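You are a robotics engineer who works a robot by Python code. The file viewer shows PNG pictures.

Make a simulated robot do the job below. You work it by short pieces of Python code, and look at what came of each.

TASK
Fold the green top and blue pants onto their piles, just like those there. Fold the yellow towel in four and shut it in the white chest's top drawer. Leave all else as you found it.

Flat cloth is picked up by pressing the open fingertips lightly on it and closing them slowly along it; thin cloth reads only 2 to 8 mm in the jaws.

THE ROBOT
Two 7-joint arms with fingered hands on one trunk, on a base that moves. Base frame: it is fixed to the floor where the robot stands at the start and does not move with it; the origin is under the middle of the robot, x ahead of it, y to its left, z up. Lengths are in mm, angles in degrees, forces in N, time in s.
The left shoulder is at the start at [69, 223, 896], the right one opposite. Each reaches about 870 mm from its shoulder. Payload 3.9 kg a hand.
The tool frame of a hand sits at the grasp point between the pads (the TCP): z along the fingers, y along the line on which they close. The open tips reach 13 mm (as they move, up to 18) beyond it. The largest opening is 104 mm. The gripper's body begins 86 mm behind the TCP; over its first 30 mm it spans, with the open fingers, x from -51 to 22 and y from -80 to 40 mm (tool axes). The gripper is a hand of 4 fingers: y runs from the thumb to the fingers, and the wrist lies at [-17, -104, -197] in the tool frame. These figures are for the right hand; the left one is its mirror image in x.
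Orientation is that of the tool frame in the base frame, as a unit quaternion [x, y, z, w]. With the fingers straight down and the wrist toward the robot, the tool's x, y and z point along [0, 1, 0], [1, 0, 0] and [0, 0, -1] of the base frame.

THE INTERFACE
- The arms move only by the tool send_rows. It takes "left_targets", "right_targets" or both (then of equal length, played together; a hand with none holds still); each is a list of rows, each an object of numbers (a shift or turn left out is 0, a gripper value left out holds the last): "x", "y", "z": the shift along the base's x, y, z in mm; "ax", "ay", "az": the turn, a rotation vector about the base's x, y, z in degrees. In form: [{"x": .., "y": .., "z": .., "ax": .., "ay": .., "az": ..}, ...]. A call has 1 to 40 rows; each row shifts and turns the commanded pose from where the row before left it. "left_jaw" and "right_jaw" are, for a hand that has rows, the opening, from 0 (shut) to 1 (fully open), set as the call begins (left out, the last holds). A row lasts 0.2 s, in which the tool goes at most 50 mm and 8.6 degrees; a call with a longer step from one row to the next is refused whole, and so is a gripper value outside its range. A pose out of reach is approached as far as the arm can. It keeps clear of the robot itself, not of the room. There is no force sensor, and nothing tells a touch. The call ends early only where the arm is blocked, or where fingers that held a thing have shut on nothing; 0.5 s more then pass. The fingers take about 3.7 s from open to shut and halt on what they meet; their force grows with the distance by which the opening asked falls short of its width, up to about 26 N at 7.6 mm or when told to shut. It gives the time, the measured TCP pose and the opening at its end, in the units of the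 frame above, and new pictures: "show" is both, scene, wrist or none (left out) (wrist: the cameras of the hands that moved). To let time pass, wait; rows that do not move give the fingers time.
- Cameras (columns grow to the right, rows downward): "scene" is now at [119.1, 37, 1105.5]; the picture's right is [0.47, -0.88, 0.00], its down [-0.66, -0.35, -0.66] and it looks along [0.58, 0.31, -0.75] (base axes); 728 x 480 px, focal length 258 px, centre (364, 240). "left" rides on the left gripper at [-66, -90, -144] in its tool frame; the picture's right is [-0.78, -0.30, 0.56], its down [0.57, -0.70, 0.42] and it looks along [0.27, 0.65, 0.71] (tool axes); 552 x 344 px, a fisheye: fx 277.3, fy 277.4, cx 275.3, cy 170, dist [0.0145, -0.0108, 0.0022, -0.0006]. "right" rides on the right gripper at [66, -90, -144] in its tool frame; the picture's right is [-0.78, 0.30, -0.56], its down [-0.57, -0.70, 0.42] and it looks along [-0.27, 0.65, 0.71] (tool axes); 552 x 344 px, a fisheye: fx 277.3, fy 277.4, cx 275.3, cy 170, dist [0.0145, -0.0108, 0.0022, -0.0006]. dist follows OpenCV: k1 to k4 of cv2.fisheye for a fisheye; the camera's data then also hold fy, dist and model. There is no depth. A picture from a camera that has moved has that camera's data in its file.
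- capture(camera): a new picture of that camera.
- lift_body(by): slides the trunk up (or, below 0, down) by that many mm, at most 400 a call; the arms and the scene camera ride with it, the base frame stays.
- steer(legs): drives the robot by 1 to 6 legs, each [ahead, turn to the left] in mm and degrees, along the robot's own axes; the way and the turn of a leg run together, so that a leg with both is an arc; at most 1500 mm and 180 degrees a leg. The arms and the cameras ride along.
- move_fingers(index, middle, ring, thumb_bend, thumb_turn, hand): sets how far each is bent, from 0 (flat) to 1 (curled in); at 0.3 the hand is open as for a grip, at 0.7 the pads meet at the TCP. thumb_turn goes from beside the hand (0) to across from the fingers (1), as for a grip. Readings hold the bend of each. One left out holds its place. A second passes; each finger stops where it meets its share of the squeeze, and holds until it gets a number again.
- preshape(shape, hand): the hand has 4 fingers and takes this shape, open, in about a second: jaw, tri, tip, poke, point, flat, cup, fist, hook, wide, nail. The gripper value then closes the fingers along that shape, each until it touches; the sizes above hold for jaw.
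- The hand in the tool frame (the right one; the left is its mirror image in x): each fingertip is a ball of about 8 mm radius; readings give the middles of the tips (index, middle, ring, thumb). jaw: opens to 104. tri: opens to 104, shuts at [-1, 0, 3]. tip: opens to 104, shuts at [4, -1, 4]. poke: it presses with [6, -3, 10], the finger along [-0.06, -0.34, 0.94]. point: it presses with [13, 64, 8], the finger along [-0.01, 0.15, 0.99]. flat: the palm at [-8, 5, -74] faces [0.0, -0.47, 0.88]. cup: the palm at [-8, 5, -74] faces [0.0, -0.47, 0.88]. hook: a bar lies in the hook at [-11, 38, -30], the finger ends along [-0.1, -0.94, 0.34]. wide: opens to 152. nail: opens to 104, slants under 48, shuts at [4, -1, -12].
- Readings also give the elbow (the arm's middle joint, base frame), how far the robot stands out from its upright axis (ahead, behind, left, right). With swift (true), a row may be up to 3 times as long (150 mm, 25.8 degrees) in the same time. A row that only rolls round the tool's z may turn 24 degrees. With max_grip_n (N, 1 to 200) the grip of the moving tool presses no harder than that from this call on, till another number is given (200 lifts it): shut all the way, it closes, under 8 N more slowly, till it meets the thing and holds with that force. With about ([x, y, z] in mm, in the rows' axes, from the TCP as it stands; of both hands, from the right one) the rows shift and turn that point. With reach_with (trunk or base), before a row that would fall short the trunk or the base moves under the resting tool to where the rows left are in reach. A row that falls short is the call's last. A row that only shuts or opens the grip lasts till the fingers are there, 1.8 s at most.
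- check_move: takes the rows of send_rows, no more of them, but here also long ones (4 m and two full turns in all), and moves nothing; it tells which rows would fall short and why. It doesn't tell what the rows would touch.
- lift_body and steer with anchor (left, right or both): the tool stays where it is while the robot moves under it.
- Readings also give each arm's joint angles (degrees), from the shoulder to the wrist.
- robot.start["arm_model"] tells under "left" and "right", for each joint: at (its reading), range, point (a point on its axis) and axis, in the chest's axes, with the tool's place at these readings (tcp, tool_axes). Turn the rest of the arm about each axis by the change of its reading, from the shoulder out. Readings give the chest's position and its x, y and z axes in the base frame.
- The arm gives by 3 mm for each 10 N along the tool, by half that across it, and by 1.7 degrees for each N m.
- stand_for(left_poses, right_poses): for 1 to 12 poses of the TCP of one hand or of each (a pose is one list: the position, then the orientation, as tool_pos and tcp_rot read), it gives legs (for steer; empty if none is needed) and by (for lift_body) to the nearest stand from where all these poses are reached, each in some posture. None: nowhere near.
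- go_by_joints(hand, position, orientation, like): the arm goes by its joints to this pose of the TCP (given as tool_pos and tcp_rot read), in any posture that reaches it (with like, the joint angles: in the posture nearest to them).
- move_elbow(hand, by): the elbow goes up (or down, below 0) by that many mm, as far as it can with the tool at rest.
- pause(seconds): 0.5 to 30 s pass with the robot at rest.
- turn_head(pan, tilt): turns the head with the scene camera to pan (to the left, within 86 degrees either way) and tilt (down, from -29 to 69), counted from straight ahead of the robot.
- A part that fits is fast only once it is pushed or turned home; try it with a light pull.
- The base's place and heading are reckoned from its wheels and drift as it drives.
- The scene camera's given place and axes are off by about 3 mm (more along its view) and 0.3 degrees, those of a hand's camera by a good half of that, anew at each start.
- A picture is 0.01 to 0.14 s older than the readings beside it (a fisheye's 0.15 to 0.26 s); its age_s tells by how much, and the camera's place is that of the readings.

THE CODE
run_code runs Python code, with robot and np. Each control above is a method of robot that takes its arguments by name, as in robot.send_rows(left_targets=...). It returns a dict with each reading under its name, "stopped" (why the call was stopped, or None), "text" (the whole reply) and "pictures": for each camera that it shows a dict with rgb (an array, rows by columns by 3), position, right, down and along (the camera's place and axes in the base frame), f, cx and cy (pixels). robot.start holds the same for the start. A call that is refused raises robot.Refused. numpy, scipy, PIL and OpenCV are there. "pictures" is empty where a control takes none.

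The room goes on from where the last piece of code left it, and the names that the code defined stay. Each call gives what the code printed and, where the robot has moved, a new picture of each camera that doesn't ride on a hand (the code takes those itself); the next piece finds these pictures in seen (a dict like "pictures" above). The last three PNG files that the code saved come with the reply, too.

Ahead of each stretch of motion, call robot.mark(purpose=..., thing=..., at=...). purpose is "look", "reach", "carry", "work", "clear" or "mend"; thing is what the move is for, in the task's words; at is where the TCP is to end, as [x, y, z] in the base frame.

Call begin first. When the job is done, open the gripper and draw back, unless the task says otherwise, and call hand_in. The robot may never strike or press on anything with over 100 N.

Request:
begin()

```text
The code runs in /workdir/runs/start0.
t: 0.0
left_tool_pos: [432.6, 429.6, 870.1]
left_tcp_rot: [0.705, 0.71, 0.001, 0.002]
left_grip_width: 103.7
left_shape: jaw
left_bend: [0.3, 0.3, 0.3, 0.3, 0.98]
left_fingertips: [[-11.8, 59.2, 3.9], [11.2, 60.3, 4.5], [33.9, 61.0, -0.2], [-0.1, -59.5, 1.7]]
left_joint angles: [-3.5, 71.0, 42.5, 128.8, 79.3, -99.0, 24.9]
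left_elbow: [81.1, 503.0, 819.0]
right_tool_pos: [497.5, -86.0, 828.9]
right_tcp_rot: [0.709, 0.705, -0.001, 0.001]
right_grip_width: 103.7
right_shape: jaw
right_bend: [0.3, 0.3, 0.3, 0.3, 0.98]
right_fingertips: [[12.2, 59.1, 2.7], [-11.0, 60.1, 4.2], [-34.8, 58.8, 0.0], [-0.3, -60.0, 1.1]]
right_joint angles: [69.1, 60.1, -36.5, 116.0, -115.5, 99.6, -119.9]
right_elbow: [306.9, -412.0, 907.9]
trunk travel left (down, up): [-348.0, 592.0]
robot x, y, heading: [-1.3, -0.7, -0.4]
stands out: [580.0, 240.0, 580.0, 480.0]
chest position: [0.1, 0.2, 895.3]
chest axes: [[1.0, 0.0, -0.0001], [0.0, 1.0, -0.0001], [0.0001, 0.0001, 1.0]]
head pan, tilt: [28.1, 48.7]
at 0 s; pictures: scene
```

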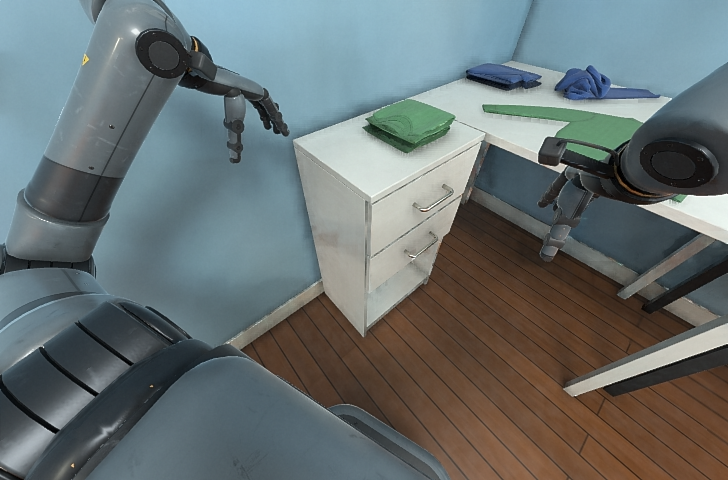

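```python
import json
from PIL import Image
for k,v in robot.start.items():
    if k!='pictures': print(k, ':', v)
p=robot.start['pictures']['scene']
print({k:v for k,v in p.items() if k!='rgb'})
Image.fromarray(p['rgb']).resize((1456,960),Image.LANCZOS).save('s0.png')
print([m for m in dir(robot) if not m.startswith('_')])
```

```text
stopped : None
text : t: 0.0
left_tool_pos: [432.6, 429.6, 870.1]
left_tcp_rot: [0.705, 0.71, 0.001, 0.002]
left_grip_width: 103.7
left_shape: jaw
left_bend: [0.3, 0.3, 0.3, 0.3, 0.98]
left_fingertips: [[-11.8, 59.2, 3.9], [11.2, 60.3, 4.5], [33.9, 61.0, -0.2], [-0.1, -59.5, 1.7]]
left_joint angles: [-3.5, 71.0, 42.5, 128.8, 79.3, -99.0, 24.9]
left_elbow: [81.1, 503.0, 819.0]
right_tool_pos: [497.5, -86.0, 828.9]
right_tcp_rot: [0.709, 0.705, -0.001, 0.001]
right_grip_width: 103.7
right_shape: jaw
right_bend: [0.3, 0.3, 0.3, 0.3, 0.98]
right_fingertips: [[12.2, 59.1, 2.7], [-11.0, 60.1, 4.2], [-34.8, 58.8, 0.0], [-0.3, -60.0, 1.1]]
right_joint angles: [69.1, 60.1, -36.5, 116.0, -115.5, 99.6, -119.9]
right_elbow: [306.9, -412.0, 907.9]
trunk travel left (down, up): [-348.0, 592.0]
robot x, y, heading: [-1.3, -0.7, -0.4]
stands out: [580.0, 240.0, 580.0, 480.0]
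chest position: [0.1, 0.2, 895.3]
chest axes: [[1.0, 0.0, -0.0001], [0.0, 1.0, -0.0001], [0.0001, 0.0001, 1.0]]
head pan, tilt: [28.1, 48.7]
t : 0.0
left_tool_pos : [432.6, 429.6, 870.1]
left_tcp_rot : [0.705, 0.71, 0.001, 0.002]
left_grip_width : 103.7
left_shape : jaw
left_bend : [0.3, 0.3, 0.3, 0.3, 0.98]
left_fingertips : [[-11.8, 59.2, 3.9], [11.2, 60.3, 4.5], [33.9, 61.0, -0.2], [-0.1, -59.5, 1.7]]
left_joint angles : [-3.5, 71.0, 42.5, 128.8, 79.3, -99.0, 24.9]
left_elbow : [81.1, 503.0, 819.0]
right_tool_pos : [497.5, -86.0, 828.9]
right_tcp_rot : [0.709, 0.705, -0.001, 0.001]
right_grip_width : 103.7
right_shape : jaw
right_bend : [0.3, 0.3, 0.3, 0.3, 0.98]
right_fingertips : [[12.2, 59.1, 2.7], [-11.0, 60.1, 4.2], [-34.8, 58.8, 0.0], [-0.3, -60.0, 1.1]]
right_joint angles : [69.1, 60.1, -36.5, 116.0, -115.5, 99.6, -119.9]
right_elbow : [306.9, -412.0, 907.9]
trunk travel left (down, up) : [-348.0, 592.0]
robot x, y, heading : [-1.3, -0.7, -0.4]
stands out : [580.0, 240.0, 580.0, 480.0]
chest position : [0.1, 0.2, 895.3]
chest axes : [[1.0, 0.0, -0.0001], [0.0, 1.0, -0.0001], [0.0001, 0.0001, 1.0]]
head pan, tilt : [28.1, 48.7]
arm_model : {'left': {'at': [-3.46, 70.99, 42.51, 128.81, 79.32, -98.95, 24.91], 'range': [[-66.0, 170.0], [-23.0, 147.0], [-147.0, 147.0], [2.0, 144.0], [-164.0, 164.0], [-115.0, 115.0], [-172.0, 172.0]], 'point': [[69.9, 153.5, 0.1], [68.6, 223.0, 0.1], [65.5, 304.9, -28.0], [81.2, 503.2, -76.0], [162.5, 484.8, 0.4], [326.7, 445.6, 170.7], [360.1, 445.8, 127.0]], 'axis': [[0.0, -0.9553, -0.2956], [0.9982, 0.0179, -0.0576], [0.0356, -0.9452, 0.3246], [0.6386, -0.2283, -0.7349], [-0.6213, 0.4105, -0.6675], [-0.3279, -0.9099, -0.2543], [-0.6063, -0.0038, 0.7952]], 'slides': [False, False, False, False, False, False, False], 'tcp': [432.4,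 429.4, -25.2], 'tool_axes': [[-0.0077, 1.0, -0.0011], [1.0, 0.0077, 0.0057], [0.0057, -0.0011, -1.0]]}, 'right': {'at': [69.09, 60.09, -36.45, 116.01, -115.52, 99.61, -119.93], 'range': [[-66.0, 170.0], [-23.0, 147.0], [-147.0, 147.0], [2.0, 144.0], [-164.0, 164.0], [-115.0, 115.0], [-172.0, 172.0]], 'point': [[69.9, -153.6, 0.1], [89.1, -219.2, 12.7], [148.4, -282.3, 8.5], [306.8, -411.9, 12.1], [366.2, -330.5, 63.2], [392.7, -101.7, 130.0], [425.8, -102.0, 86.1]], 'axis': [[0.0, -0.9554, 0.2954], [-0.3568, -0.276, -0.8925], [0.6843, -0.7276, -0.0487], [-0.2995, -0.3413, 0.891], [0.2974, 0.8539, 0.427], [-0.6891, 0.5015, -0.5231], [0.602, -0.0058, -0.7985]], 'slides': [False, False, False, False, False, False, False], 'tcp': [497.3, -86.0, -66.6], 'tool_axes': [[0.0059, 1.0, -0.0029], [1.0, -0.0059, 0.0002], [0.0002, -0.0029, -1.0]]}}
{'position': array([ 119.1,   37. , 1105.5]), 'right': array([ 0.4714, -0.8819,  0.    ]), 'down': array([-0.6624, -0.3541, -0.6602]), 'along': array([ 0.5823,  0.3112, -0.7511]), 'f': 258.3, 'cx': 364.0, 'cy': 240.0, 'age_s': 0.024}
['Refused', 'start']
at 0 s; pictures: s0.png
```

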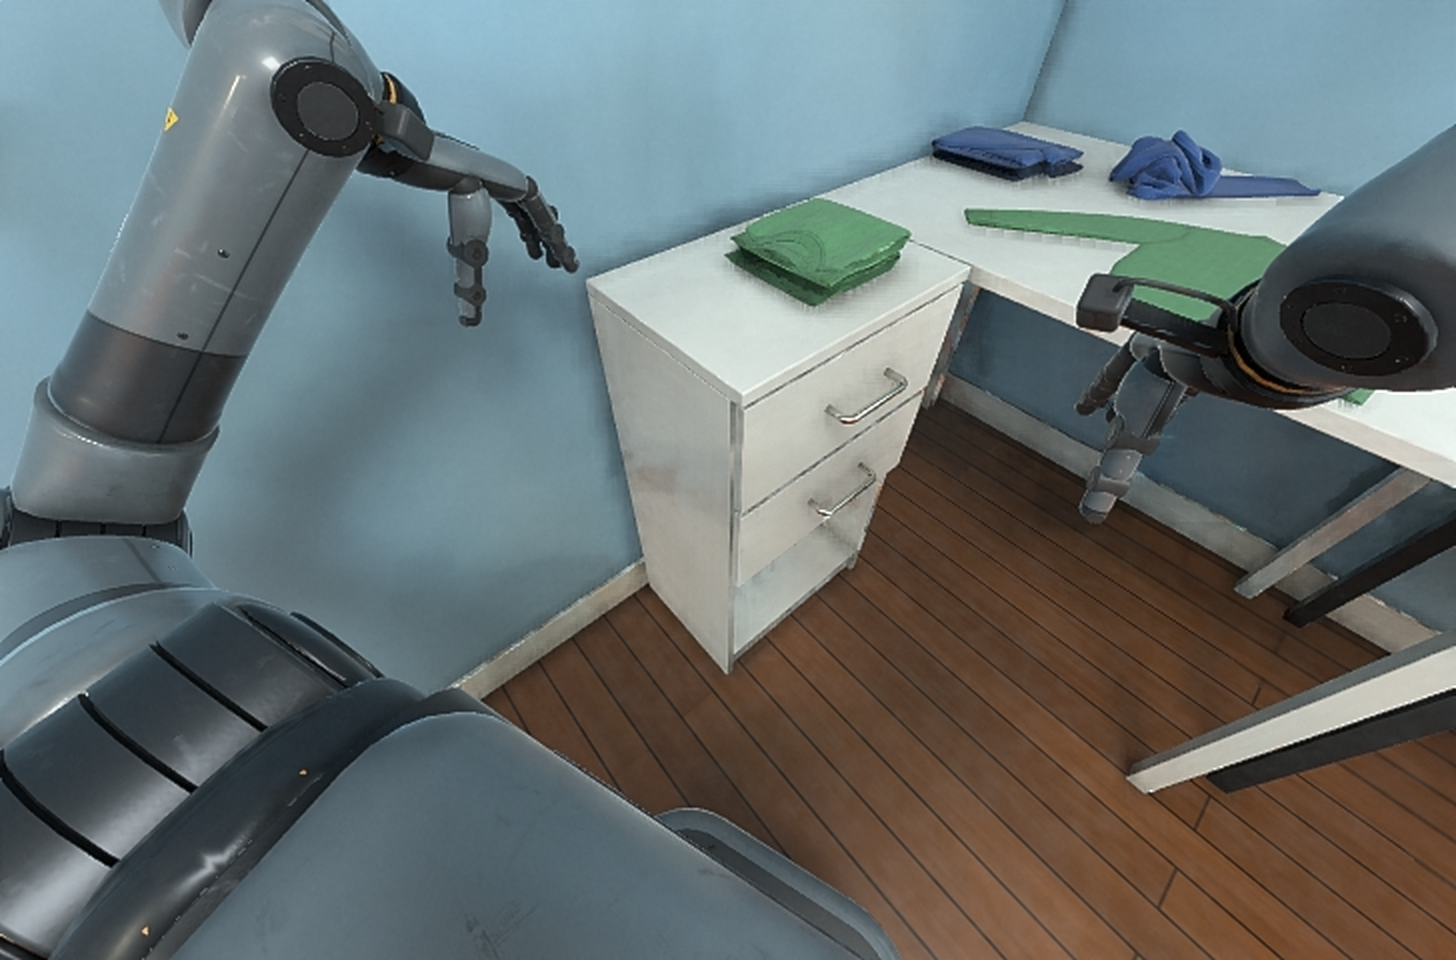

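```python
import cv2
from scipy.spatial.transform import Rotation as Rot
np.set_printoptions(precision=1,suppress=True)
def save(p,name,s=2,box=None):
    im=Image.fromarray(p['rgb'])
    if box: im=im.crop(box)
    im.resize((int(im.width*s),int(im.height*s)),Image.LANCZOS).save(name)
def ray(p,u,v):
    if 'dist' in p and p['dist'] is not None:
        K=np.array([[p['f'],0,p['cx']],[0,p.get('fy',p['f']),p['cy']],[0,0,1.]])
        x,y=cv2.fisheye.undistortPoints(np.array([[[u,v]]],float),K,np.array(p['dist'],float))[0,0]
    else:
        x,y=(u-p['cx'])/p['f'],(v-p['cy'])/p['f']
    d=np.array(p['right'])*x+np.array(p['down'])*y+np.array(p['along'])
    return d/np.linalg.norm(d)
def hit(p,u,v,z):
    d=ray(p,u,v);o=np.array(p['position']);return o+d*(z-o[2])/d[2]
def proj(p,X):
    X=np.atleast_2d(np.array(X,float))-np.array(p['position'])
    c=np.stack([X@np.array(p['right']),X@np.array(p['down']),X@np.array(p['along'])],1)
    if 'dist' in p and p['dist'] is not None:
        r=np.hypot(c[:,0],c[:,1]);th=np.arctan2(r,c[:,2]);k=p['dist']
        td=th*(1+k[0]*th**2+k[1]*th**4+k[2]*th**6+k[3]*th**8)
        return np.stack([p['cx']+p['f']*td*c[:,0]/(r+1e-9),p['cy']+p.get('fy',p['f'])*td*c[:,1]/(r+1e-9)],1)
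    z=np.where(c[:,2]>1,c[:,2],np.nan)
    return np.stack([p['cx']+p['f']*c[:,0]/z,p['cy']+p['f']*c[:,1]/z],1)
def tri(*obs):
    A=np.zeros((3,3));b=np.zeros(3)
    for p,u,v in obs:
        d=ray(p,u,v);M=np.eye(3)-np.outer(d,d);A+=M;b+=M@np.array(p['position'])
    X=np.linalg.solve(A,b)
    return X,[float(np.linalg.norm(np.cross(X-p['position'],ray(p,u,v)))) for p,u,v in obs]
S0=robot.start['pictures']['scene']
r=robot.capture(camera='right'); R0=r['pictures']['right']; print({k:v for k,v in R0.items() if k!='rgb'}); save(R0,'r.png')
r=robot.capture(camera='left'); L0=r['pictures']['left']; save(L0,'l.png')
print(r['text'])
print(hit(S0,364,336,0),hit(S0,572,396,0),hit(S0,623,298,0),hit(S0,425,284,0),hit(S0,325,292,0))
for z in (700,720,750): print(z,hit(S0,371,197,z),hit(S0,294,140,z),hit(S0,485,134,z),hit(S0,512,61,z),hit(S0,728,228,z))
```

```text
{'position': array([407.1, -18.6, 972.1]), 'right': array([ 0.3, -0.8,  0.6]), 'down': array([-0.7, -0.6, -0.4]), 'along': array([ 0.6, -0.3, -0.7]), 'f': 277.3, 'cx': 275.3, 'cy': 170.0, 'fy': 277.4, 'dist': array([ 0., -0.,  0., -0.]), 'model': 'fisheye', 'age_s': 0.231}
taken
[492.  236.2   0. ] [ 659.3 -552.2    0. ] [1233.1 -765.2    0. ] [862.6  91.6   0. ] [591.5 503.5   0. ]
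700 [565.2 256.  700. ] [700.9 599.4 700. ] [1026.9   73.6  700. ] [1930.5  107.8  700. ] [ 838.1 -478.1  700. ]
720 [543.2 245.2 720. ] [672.2 571.7 720. ] [982.1  71.8 720. ] [1841.1  104.3  720. ] [ 802.6 -452.7  720. ]
750 [510.2 229.  750. ] [629.2 530.1 750. ] [915.   69.1 750. ] [1707.1   99.1  750. ] [ 749.4 -414.6  750. ]
at 0 s; pictures: r.png, l.png
```

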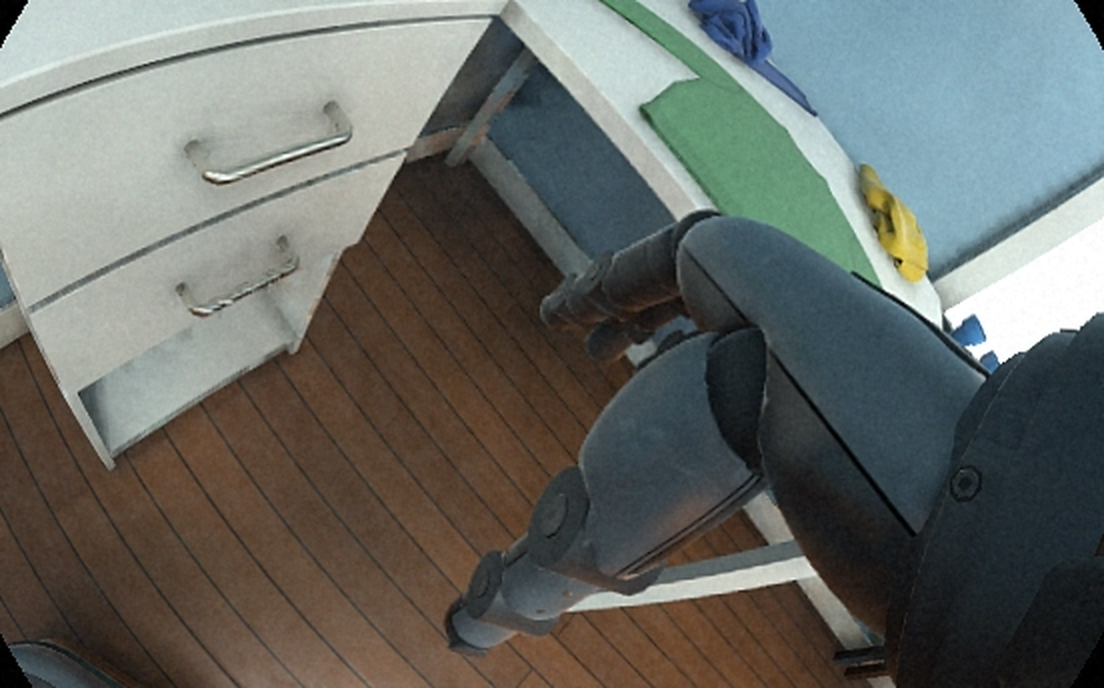

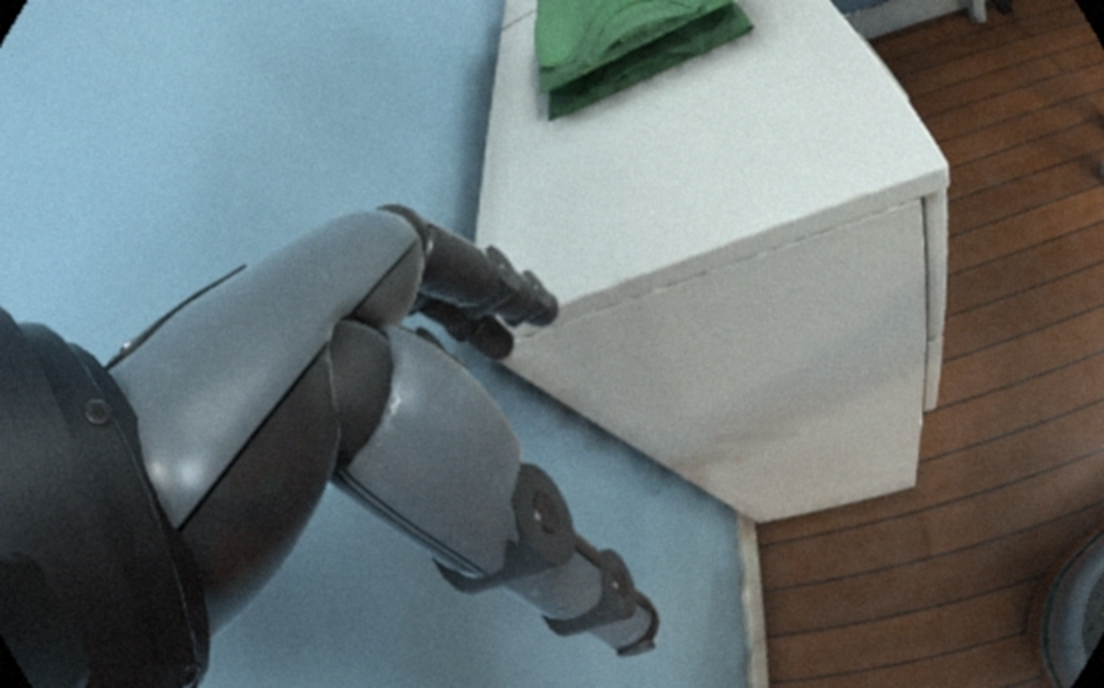

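```python
robot.mark(purpose='look',thing='table with green top, blue pants and yellow towel',at=[497,-86,1130])
r=robot.lift_body(by=300)
r=robot.turn_head(pan=-18,tilt=40)
print(r['text']); S1=r['pictures']['scene']; save(S1,'s1.png')
```

```text
t: 5.7
left_tool_pos: [432.3, 430.0, 1169.7]
left_tcp_rot: [0.705, 0.71, 0.001, 0.002]
left_grip_width: 103.7
left_shape: jaw
left_bend: [0.3, 0.3, 0.3, 0.3, 0.98]
left_fingertips: [[-11.8, 59.2, 3.9], [11.2, 60.3, 4.5], [33.9, 61.0, -0.2], [-0.1, -59.5, 1.7]]
left_joint angles: [-3.6, 71.0, 42.6, 128.8, 79.4, -98.9, 24.9]
left_elbow: [81.0, 503.1, 1118.9]
right_tool_pos: [497.7, -85.8, 1128.7]
right_tcp_rot: [0.709, 0.705, -0.001, 0.001]
right_grip_width: 103.7
right_shape: jaw
right_bend: [0.3, 0.3, 0.3, 0.3, 0.98]
right_fingertips: [[12.2, 59.1, 2.7], [-11.0, 60.1, 4.2], [-35.6, 58.9, 0.4], [-0.3, -60.0, 1.1]]
right_joint angles: [69.0, 60.0, -36.4, 116.0, -115.6, 99.7, -120.0]
right_elbow: [306.9, -412.0, 1207.0]
trunk travel left (down, up): [-648.0, 292.0]
robot x, y, heading: [-1.3, -0.7, -0.4]
stands out: [580.0, 240.0, 580.0, 480.0]
chest position: [0.2, 0.2, 1195.5]
chest axes: [[1.0, 0.0, -0.0001], [0.0, 1.0, -0.0001], [0.0001, 0.0001, 1.0]]
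head pan, tilt: [-17.9, 40.0]
at 6 s; pictures: scene, s1.png
```

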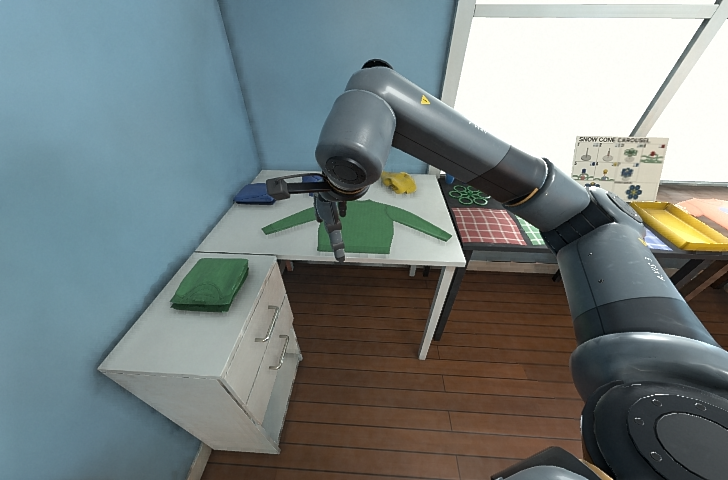

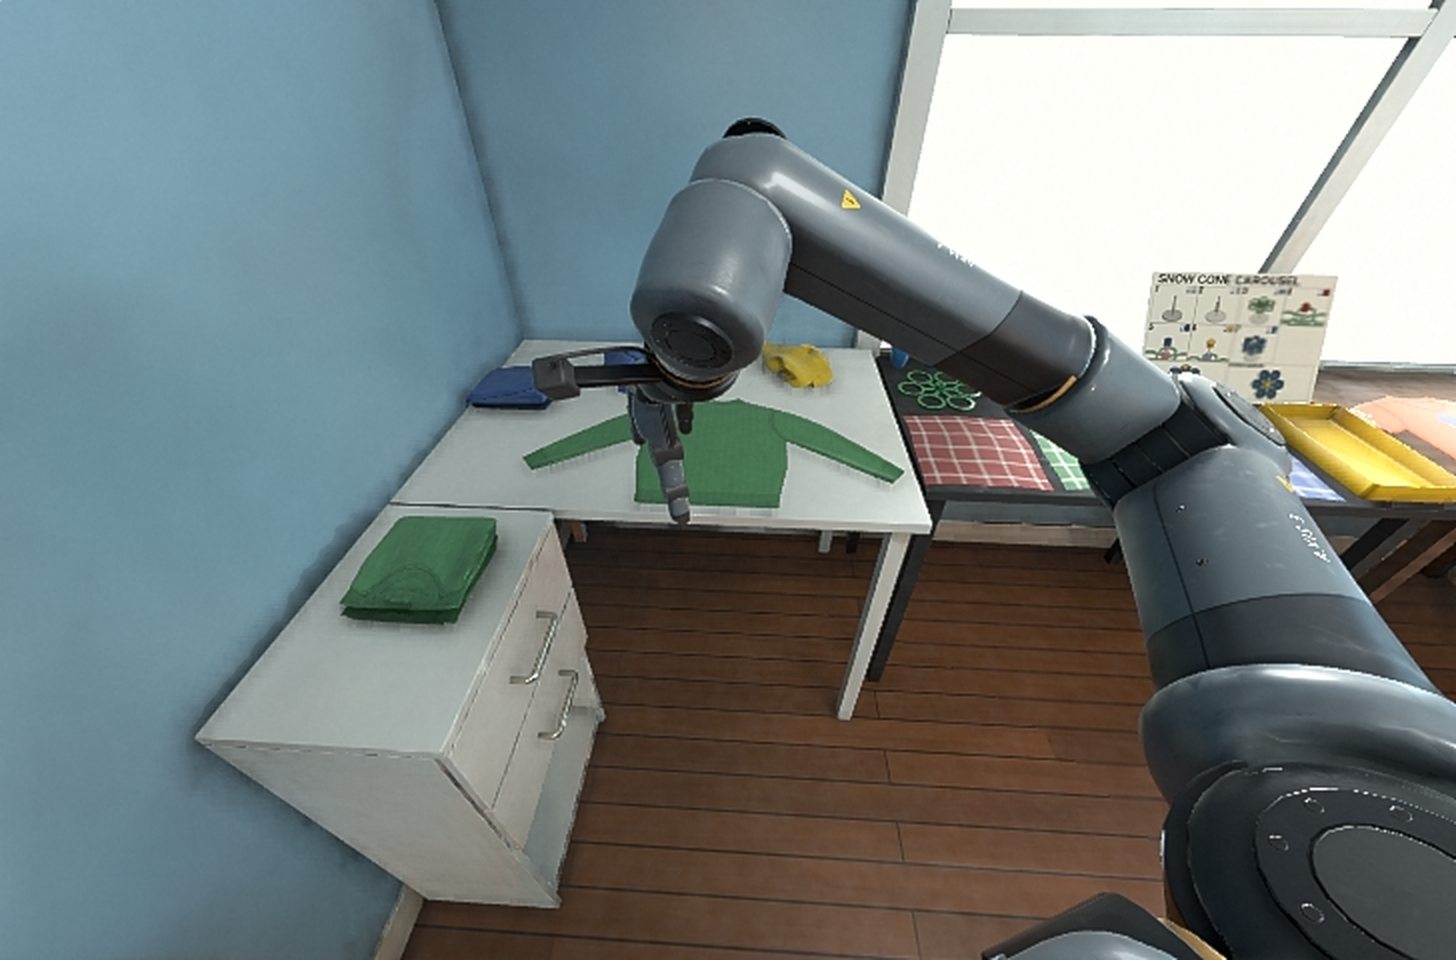

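```python
print('chest near-front corner',tri((S0,370.5,197),(S1,220.5,377)))
print('chest near-back corner',tri((S0,293.7,140),(S1,98,369.5)))
print('chest far-front',tri((S0,485,133.5),(S1,276,256)))
print('chest floor',tri((S0,364,336),(S1,279.5,453.5)))
print('table far-left',tri((S0,512,61),(S1,262,170)))
print('sleeve',tri((S0,482.5,104.5),(S1,261.7,229)),tri((S0,484,111),(S1,265,235)))
print('leg',tri((S0,572,396),(S1,423,360)))
R1=robot.capture(camera='right')['pictures']['right'];save(R1,'r.png')
L1=robot.capture(camera='left')['pictures']['left'];save(L1,'l.png')
save(S1,'s1z.png',4,(150,150,500,330))
```

```text
chest near-front corner (array([486.2, 218.8, 771.3]), [0.3947511095741476, 0.39475110957421033])
chest near-back corner (array([597.9, 503.5, 771.1]), [1.9168138419893175, 1.9168138419892822])
chest far-front (array([884.6,  68.8, 765. ]), [0.49877381545144617, 0.49877381545144384])
chest floor (array([490. , 236.6,   6.6]), [1.514220587100752, 1.5142205871007963])
table far-left (array([1668.8,  101.3,  759.4]), [3.7923542632611045, 3.792354263261142])
sleeve (array([1056.2,  113.3,  774.7]), [0.7721747790085726, 0.7721747790085366]) (array([1013.2,  100.7,  773.1]), [1.896201766226129, 1.8962017662261066])
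leg (array([ 642.4, -525.9,   44.5]), [5.420044422997278, 5.420044422997436])
at 6 s; pictures: r.png, l.png, s1z.png
```

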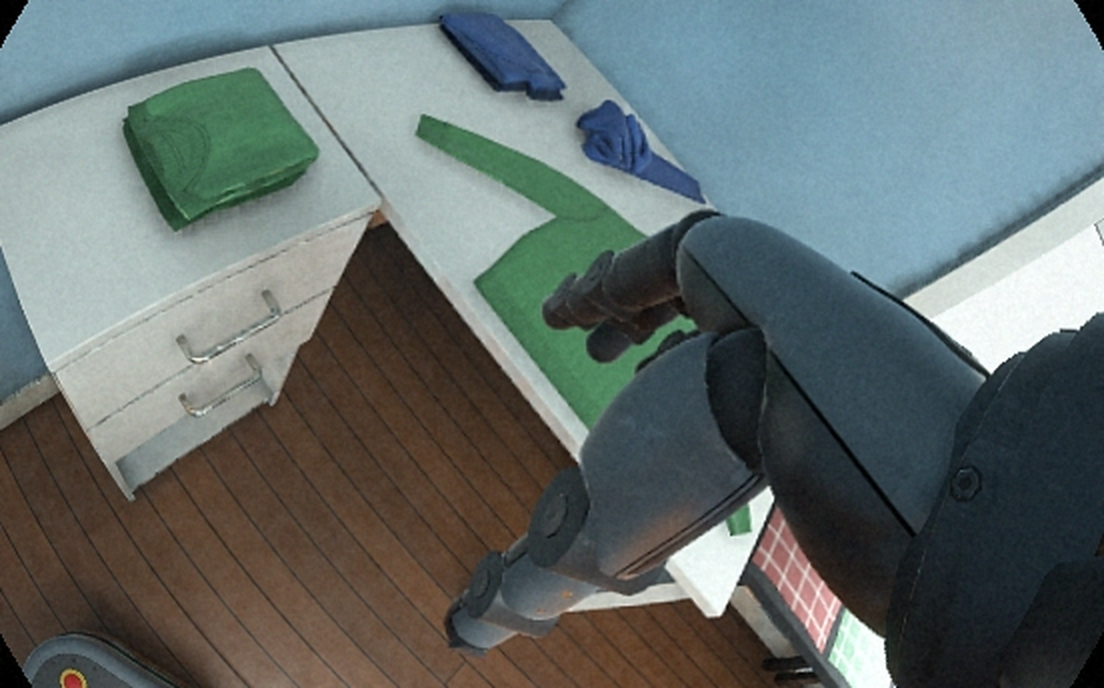

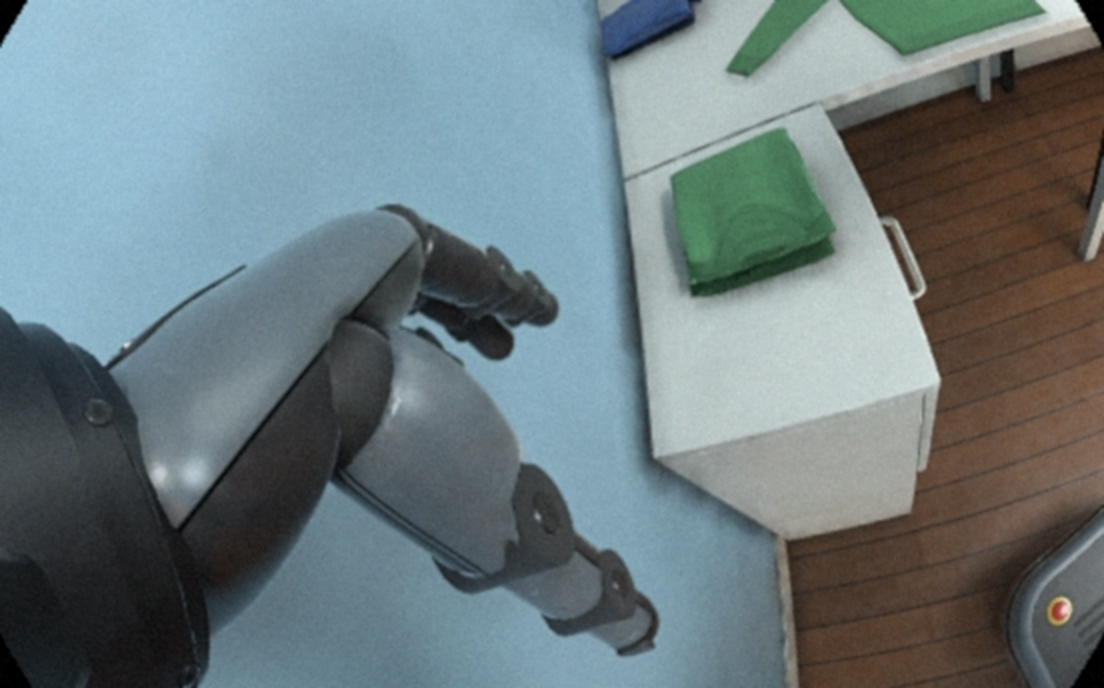

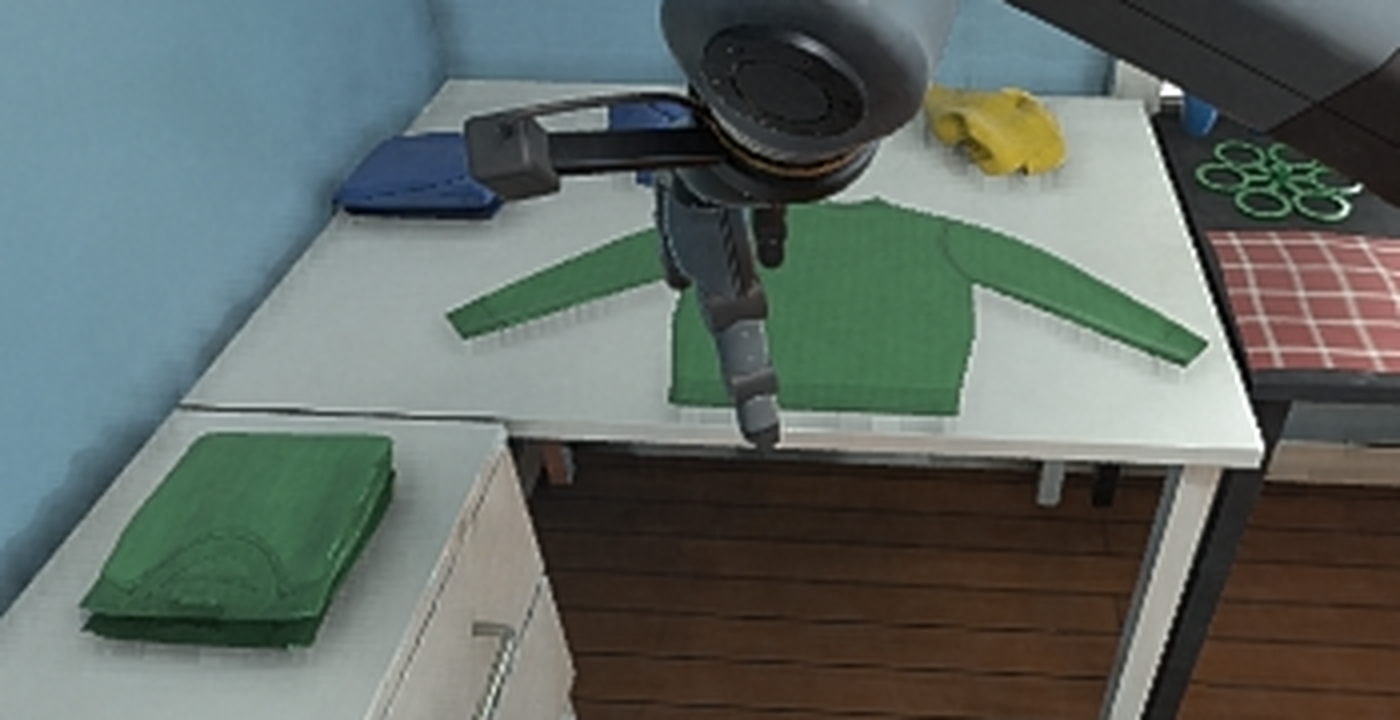

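```python
from PIL import ImageDraw
TH=np.radians(-21.0); ZT=770.
def T2B(P):
    P=np.array(P,float);c,s=np.cos(TH),np.sin(TH);Q=P.copy()
    Q[...,0]=c*P[...,0]-s*P[...,1];Q[...,1]=s*P[...,0]+c*P[...,1];return Q
def B2T(P):
    P=np.array(P,float);c,s=np.cos(TH),np.sin(TH);Q=P.copy()
    Q[...,0]=c*P[...,0]+s*P[...,1];Q[...,1]=-s*P[...,0]+c*P[...,1];return Q
def ortho(p,name=None,ur=(300,1600),vr=(-700,800),z=None,s=1.0,grid=100,pts=None,gain=1.0):
    z=ZT if z is None else z
    us=np.arange(ur[1],ur[0],-1/s);vs=np.arange(vr[1],vr[0],-1/s)
    U,V=np.meshgrid(us,vs,indexing='ij')
    X=T2B(np.stack([U,V,np.full_like(U,z)],-1)).reshape(-1,3)
    uv=np.nan_to_num(proj(p,X),nan=-10).reshape(U.shape+(2,)).astype(np.float32)
    im=cv2.remap(p['rgb'],uv[...,0],uv[...,1],cv2.INTER_CUBIC)
    if name is None: return im
    I=Image.fromarray(np.clip(im*float(gain),0,255).astype(np.uint8));d=ImageDraw.Draw(I,'RGBA')
    if grid:
        for u in range(int(np.ceil(ur[0]/grid)*grid),int(ur[1])+1,grid):
            y=(ur[1]-u)*s;d.line([(0,y),(I.width,y)],fill=(255,0,0,70));d.text((2,y+1),str(u),fill=(255,0,0,255))
        for v in range(int(np.ceil(vr[0]/grid)*grid),int(vr[1])+1,grid):
            x=(vr[1]-v)*s;d.line([(x,0),(x,I.height)],fill=(255,0,0,70));d.text((x+2,2),str(v),fill=(255,0,0,255))
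    if pts is not None:
        for q in pts:
            x=(vr[1]-q[1])*s;y=(ur[1]-q[0])*s;d.ellipse([x-3,y-3,x+3,y+3],outline=(255,0,255,255))
    I.save(name);return im
ortho(S1,'o1.png',s=0.9);ortho(R1,'o2.png',s=0.9);ortho(S0,'o3.png',s=0.9)
print(B2T([-1.3,-0.7,0]))
```

```text
[-1.  -1.1  0. ]
at 6 s; pictures: o1.png, o2.png, o3.png
```

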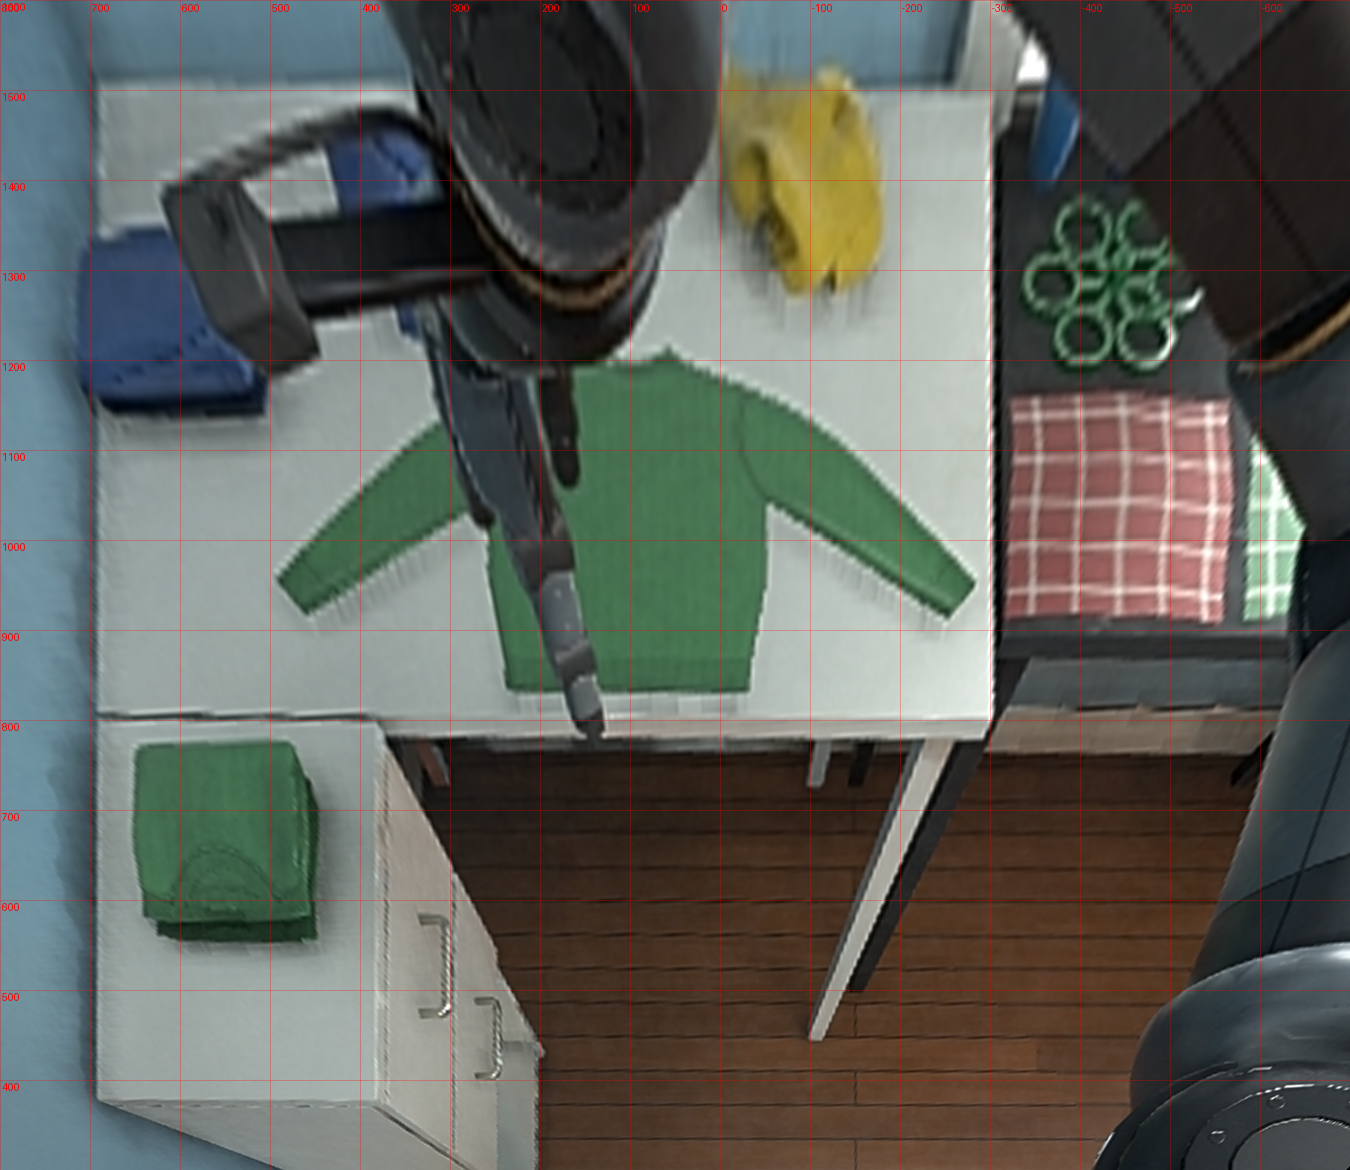

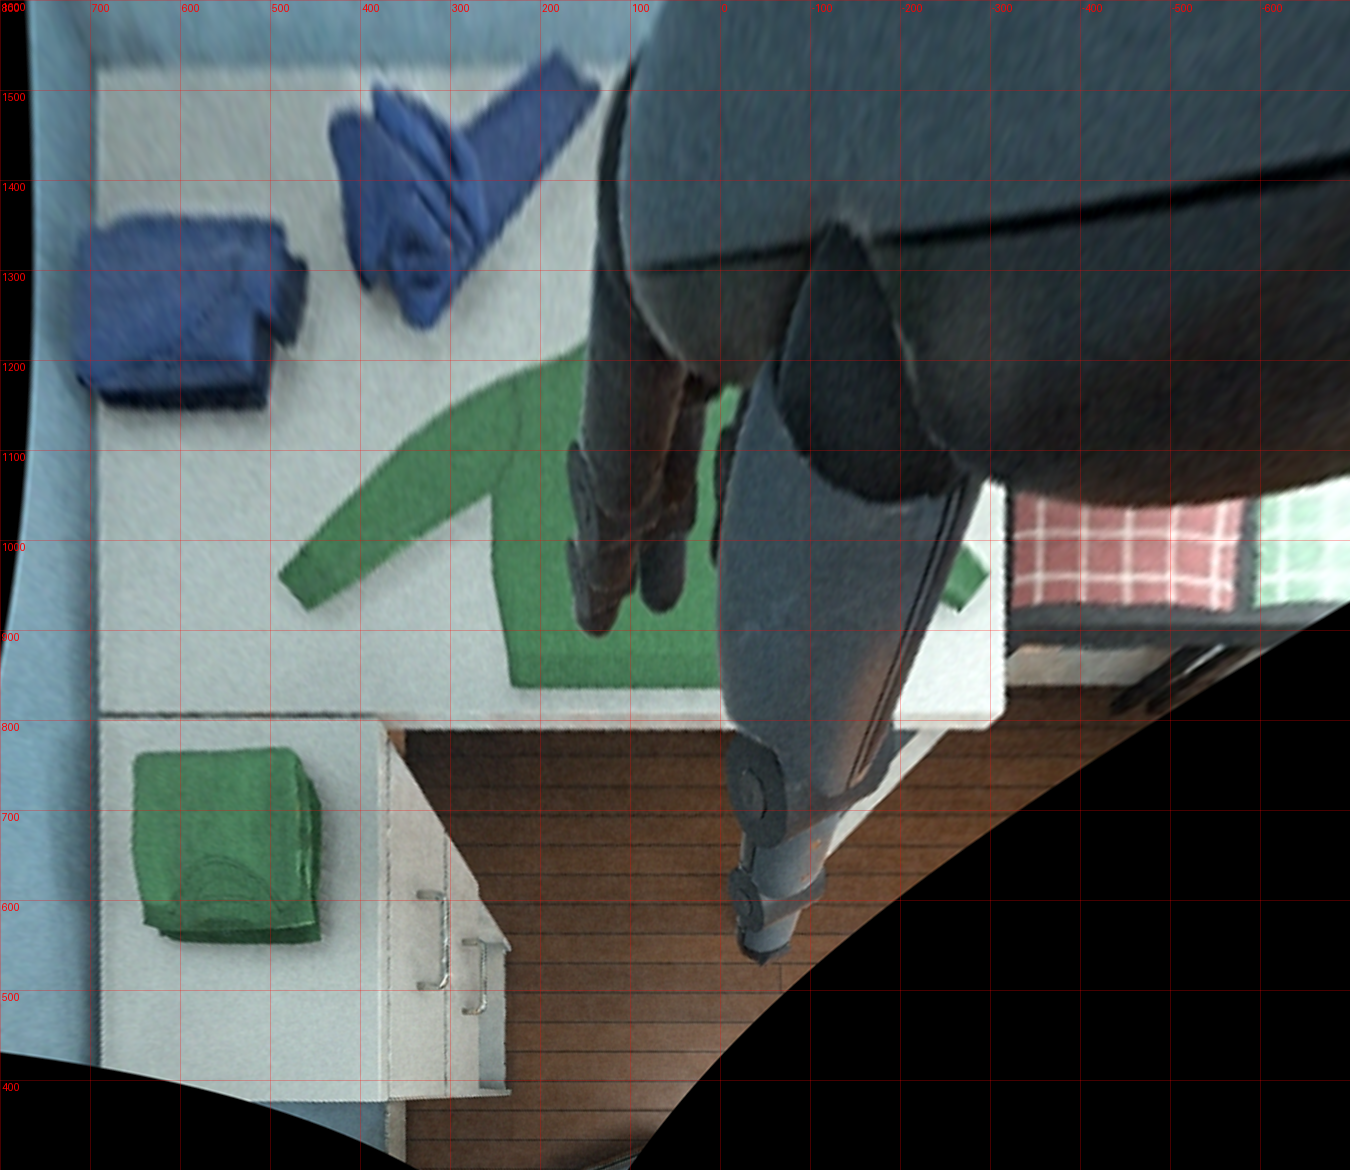

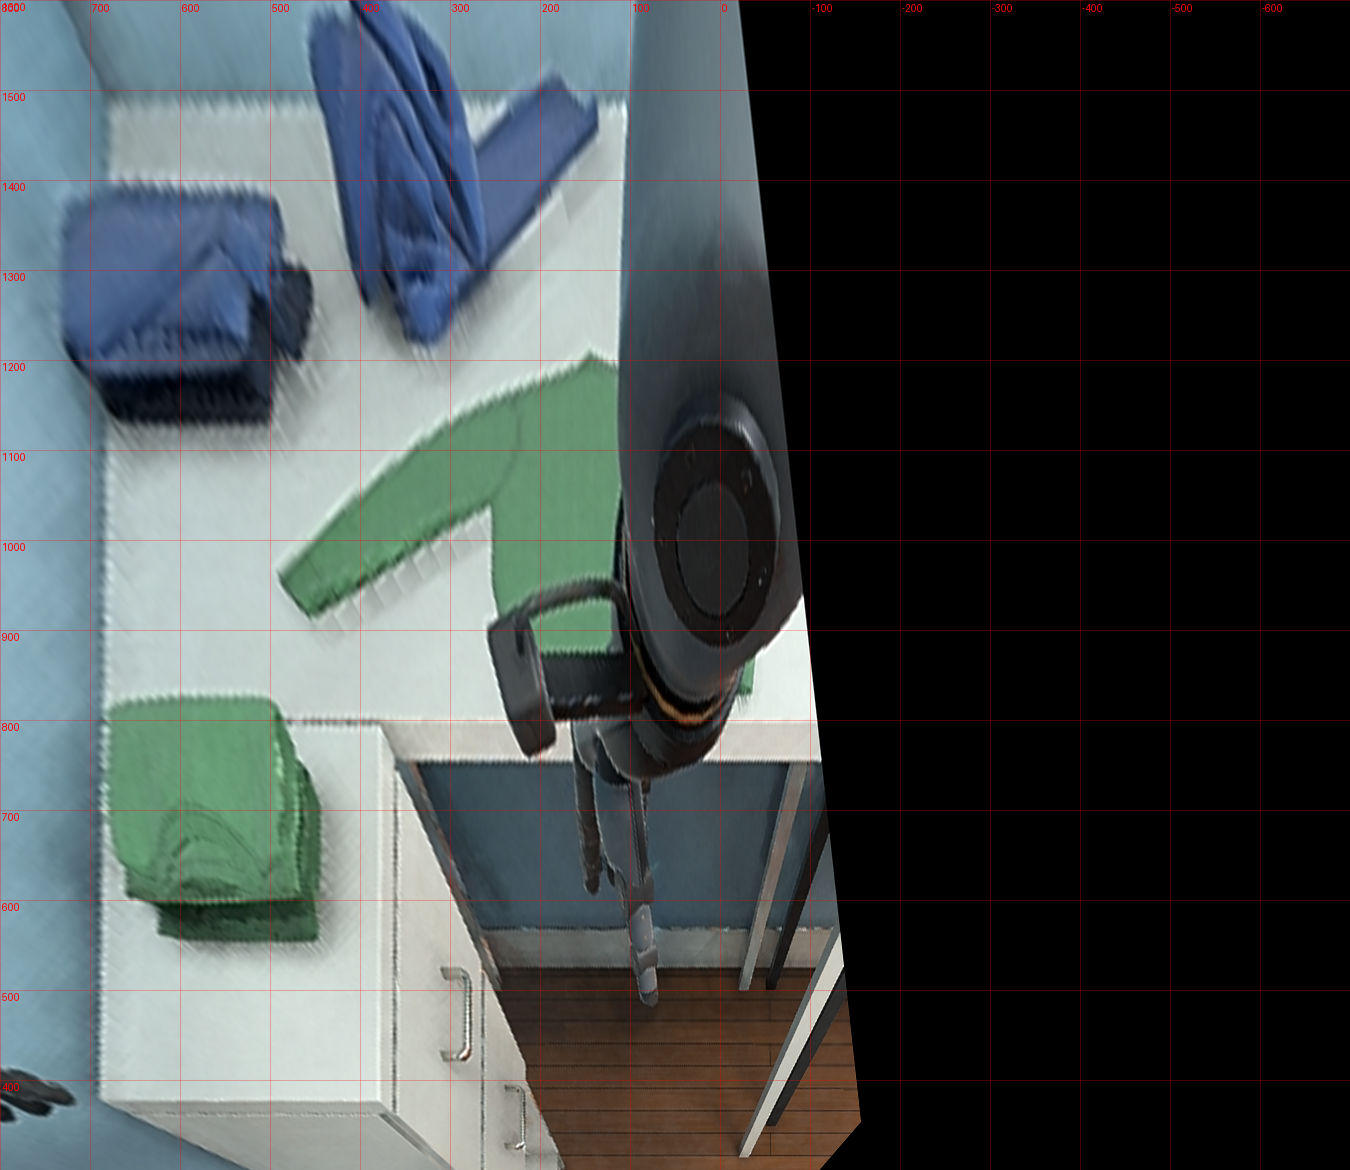

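```python
print('estop',tri((L1,530,305.5),(R1,35.5,341)))
for z in (150,200,250,300):
    print(z,[hit(L1,u,v,z)[:2] for u,v in [(552,253),(515,290),(504,315),(515,343)]],[hit(R1,u,v,z)[:2] for u,v in [(12,335),(22,320),(45,316),(85,343)]])
print('handle',[ (B2T(x),e) for x,e in (tri((S0,420,209.5),(R0,107,89),(R1,97,180),(S1,266,340)),tri((S0,451,193),(R0,173,68),(R1,138,159),(S1,278,308)))])
print('handle roots',[ (B2T(x),e) for x,e in (tri((S0,415,204.5),(R0,96.5,73),(R1,91,170),(S1,256,339.5)),tri((S0,444,186.5),(R0,165,53),(R1,133,147.5),(S1,269,307)))])
print('leg',B2T(hit(S1,423,360,0)),B2T(hit(S0,572,396,0)))
save(L1,'l.png',5,(320,50,440,160));save(R1,'r.png',5,(50,20,170,130));save(S0,'s.png',6,(350,85,470,165))
```

```text
estop (array([154. , 118. , 264.2]), [3.2852850802198694, 3.2852850802198197])
150 [array([244. , -92.1]), array([227.9, 115.4]), array([172., 198.]), array([ 46.5, 207. ])] [array([ 80.9, 220.6]), array([158.2, 211.2]), array([228.9, 142.2]), array([227.3, -30.6])]
200 [array([248.2, -72.5]), array([232.9, 126. ]), array([179.3, 205.2]), array([ 59.2, 213.7])] [array([ 95.5, 209.9]), array([169.3, 200.9]), array([236.9, 135. ]), array([235.3, -30. ])]
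250 [array([252.4, -52.9]), array([237.8, 136.7]), array([186.6, 212.3]), array([ 71.9, 220.5])] [array([110. , 199.3]), array([180.4, 190.7]), array([244.8, 127.8]), array([243.3, -29.5])]
300 [array([256.6, -33.3]), array([242.7, 147.4]), array([193.9, 219.4]), array([ 84.6, 227.2])] [array([124.6, 188.6]), array([191.5, 180.5]), array([252.8, 120.7]), array([251.4, -28.9])]
handle [(array([532.2, 351.8, 660.6]), [6.158602526497569, 3.3082571292544842, 4.38323667012346, 0.9872566945167932]), (array([647.2, 345.9, 663.5]), [3.5654523739803103, 3.891412547841526, 4.12124817352875, 2.586013993517155])]
handle roots [(array([528.7, 375.6, 669.2]), [2.013066635755675, 2.7627001351832496, 3.4987227952908713, 3.000969299369965]), (array([649.4, 375.8, 667.9]), [3.3764744807478198, 4.045502256144525, 3.274253532302422, 3.4076328981170856])]
leg [ 812.9 -265.5    0. ] [ 813.4 -279.3    0. ]
at 6 s; pictures: l.png, r.png, s.png
```

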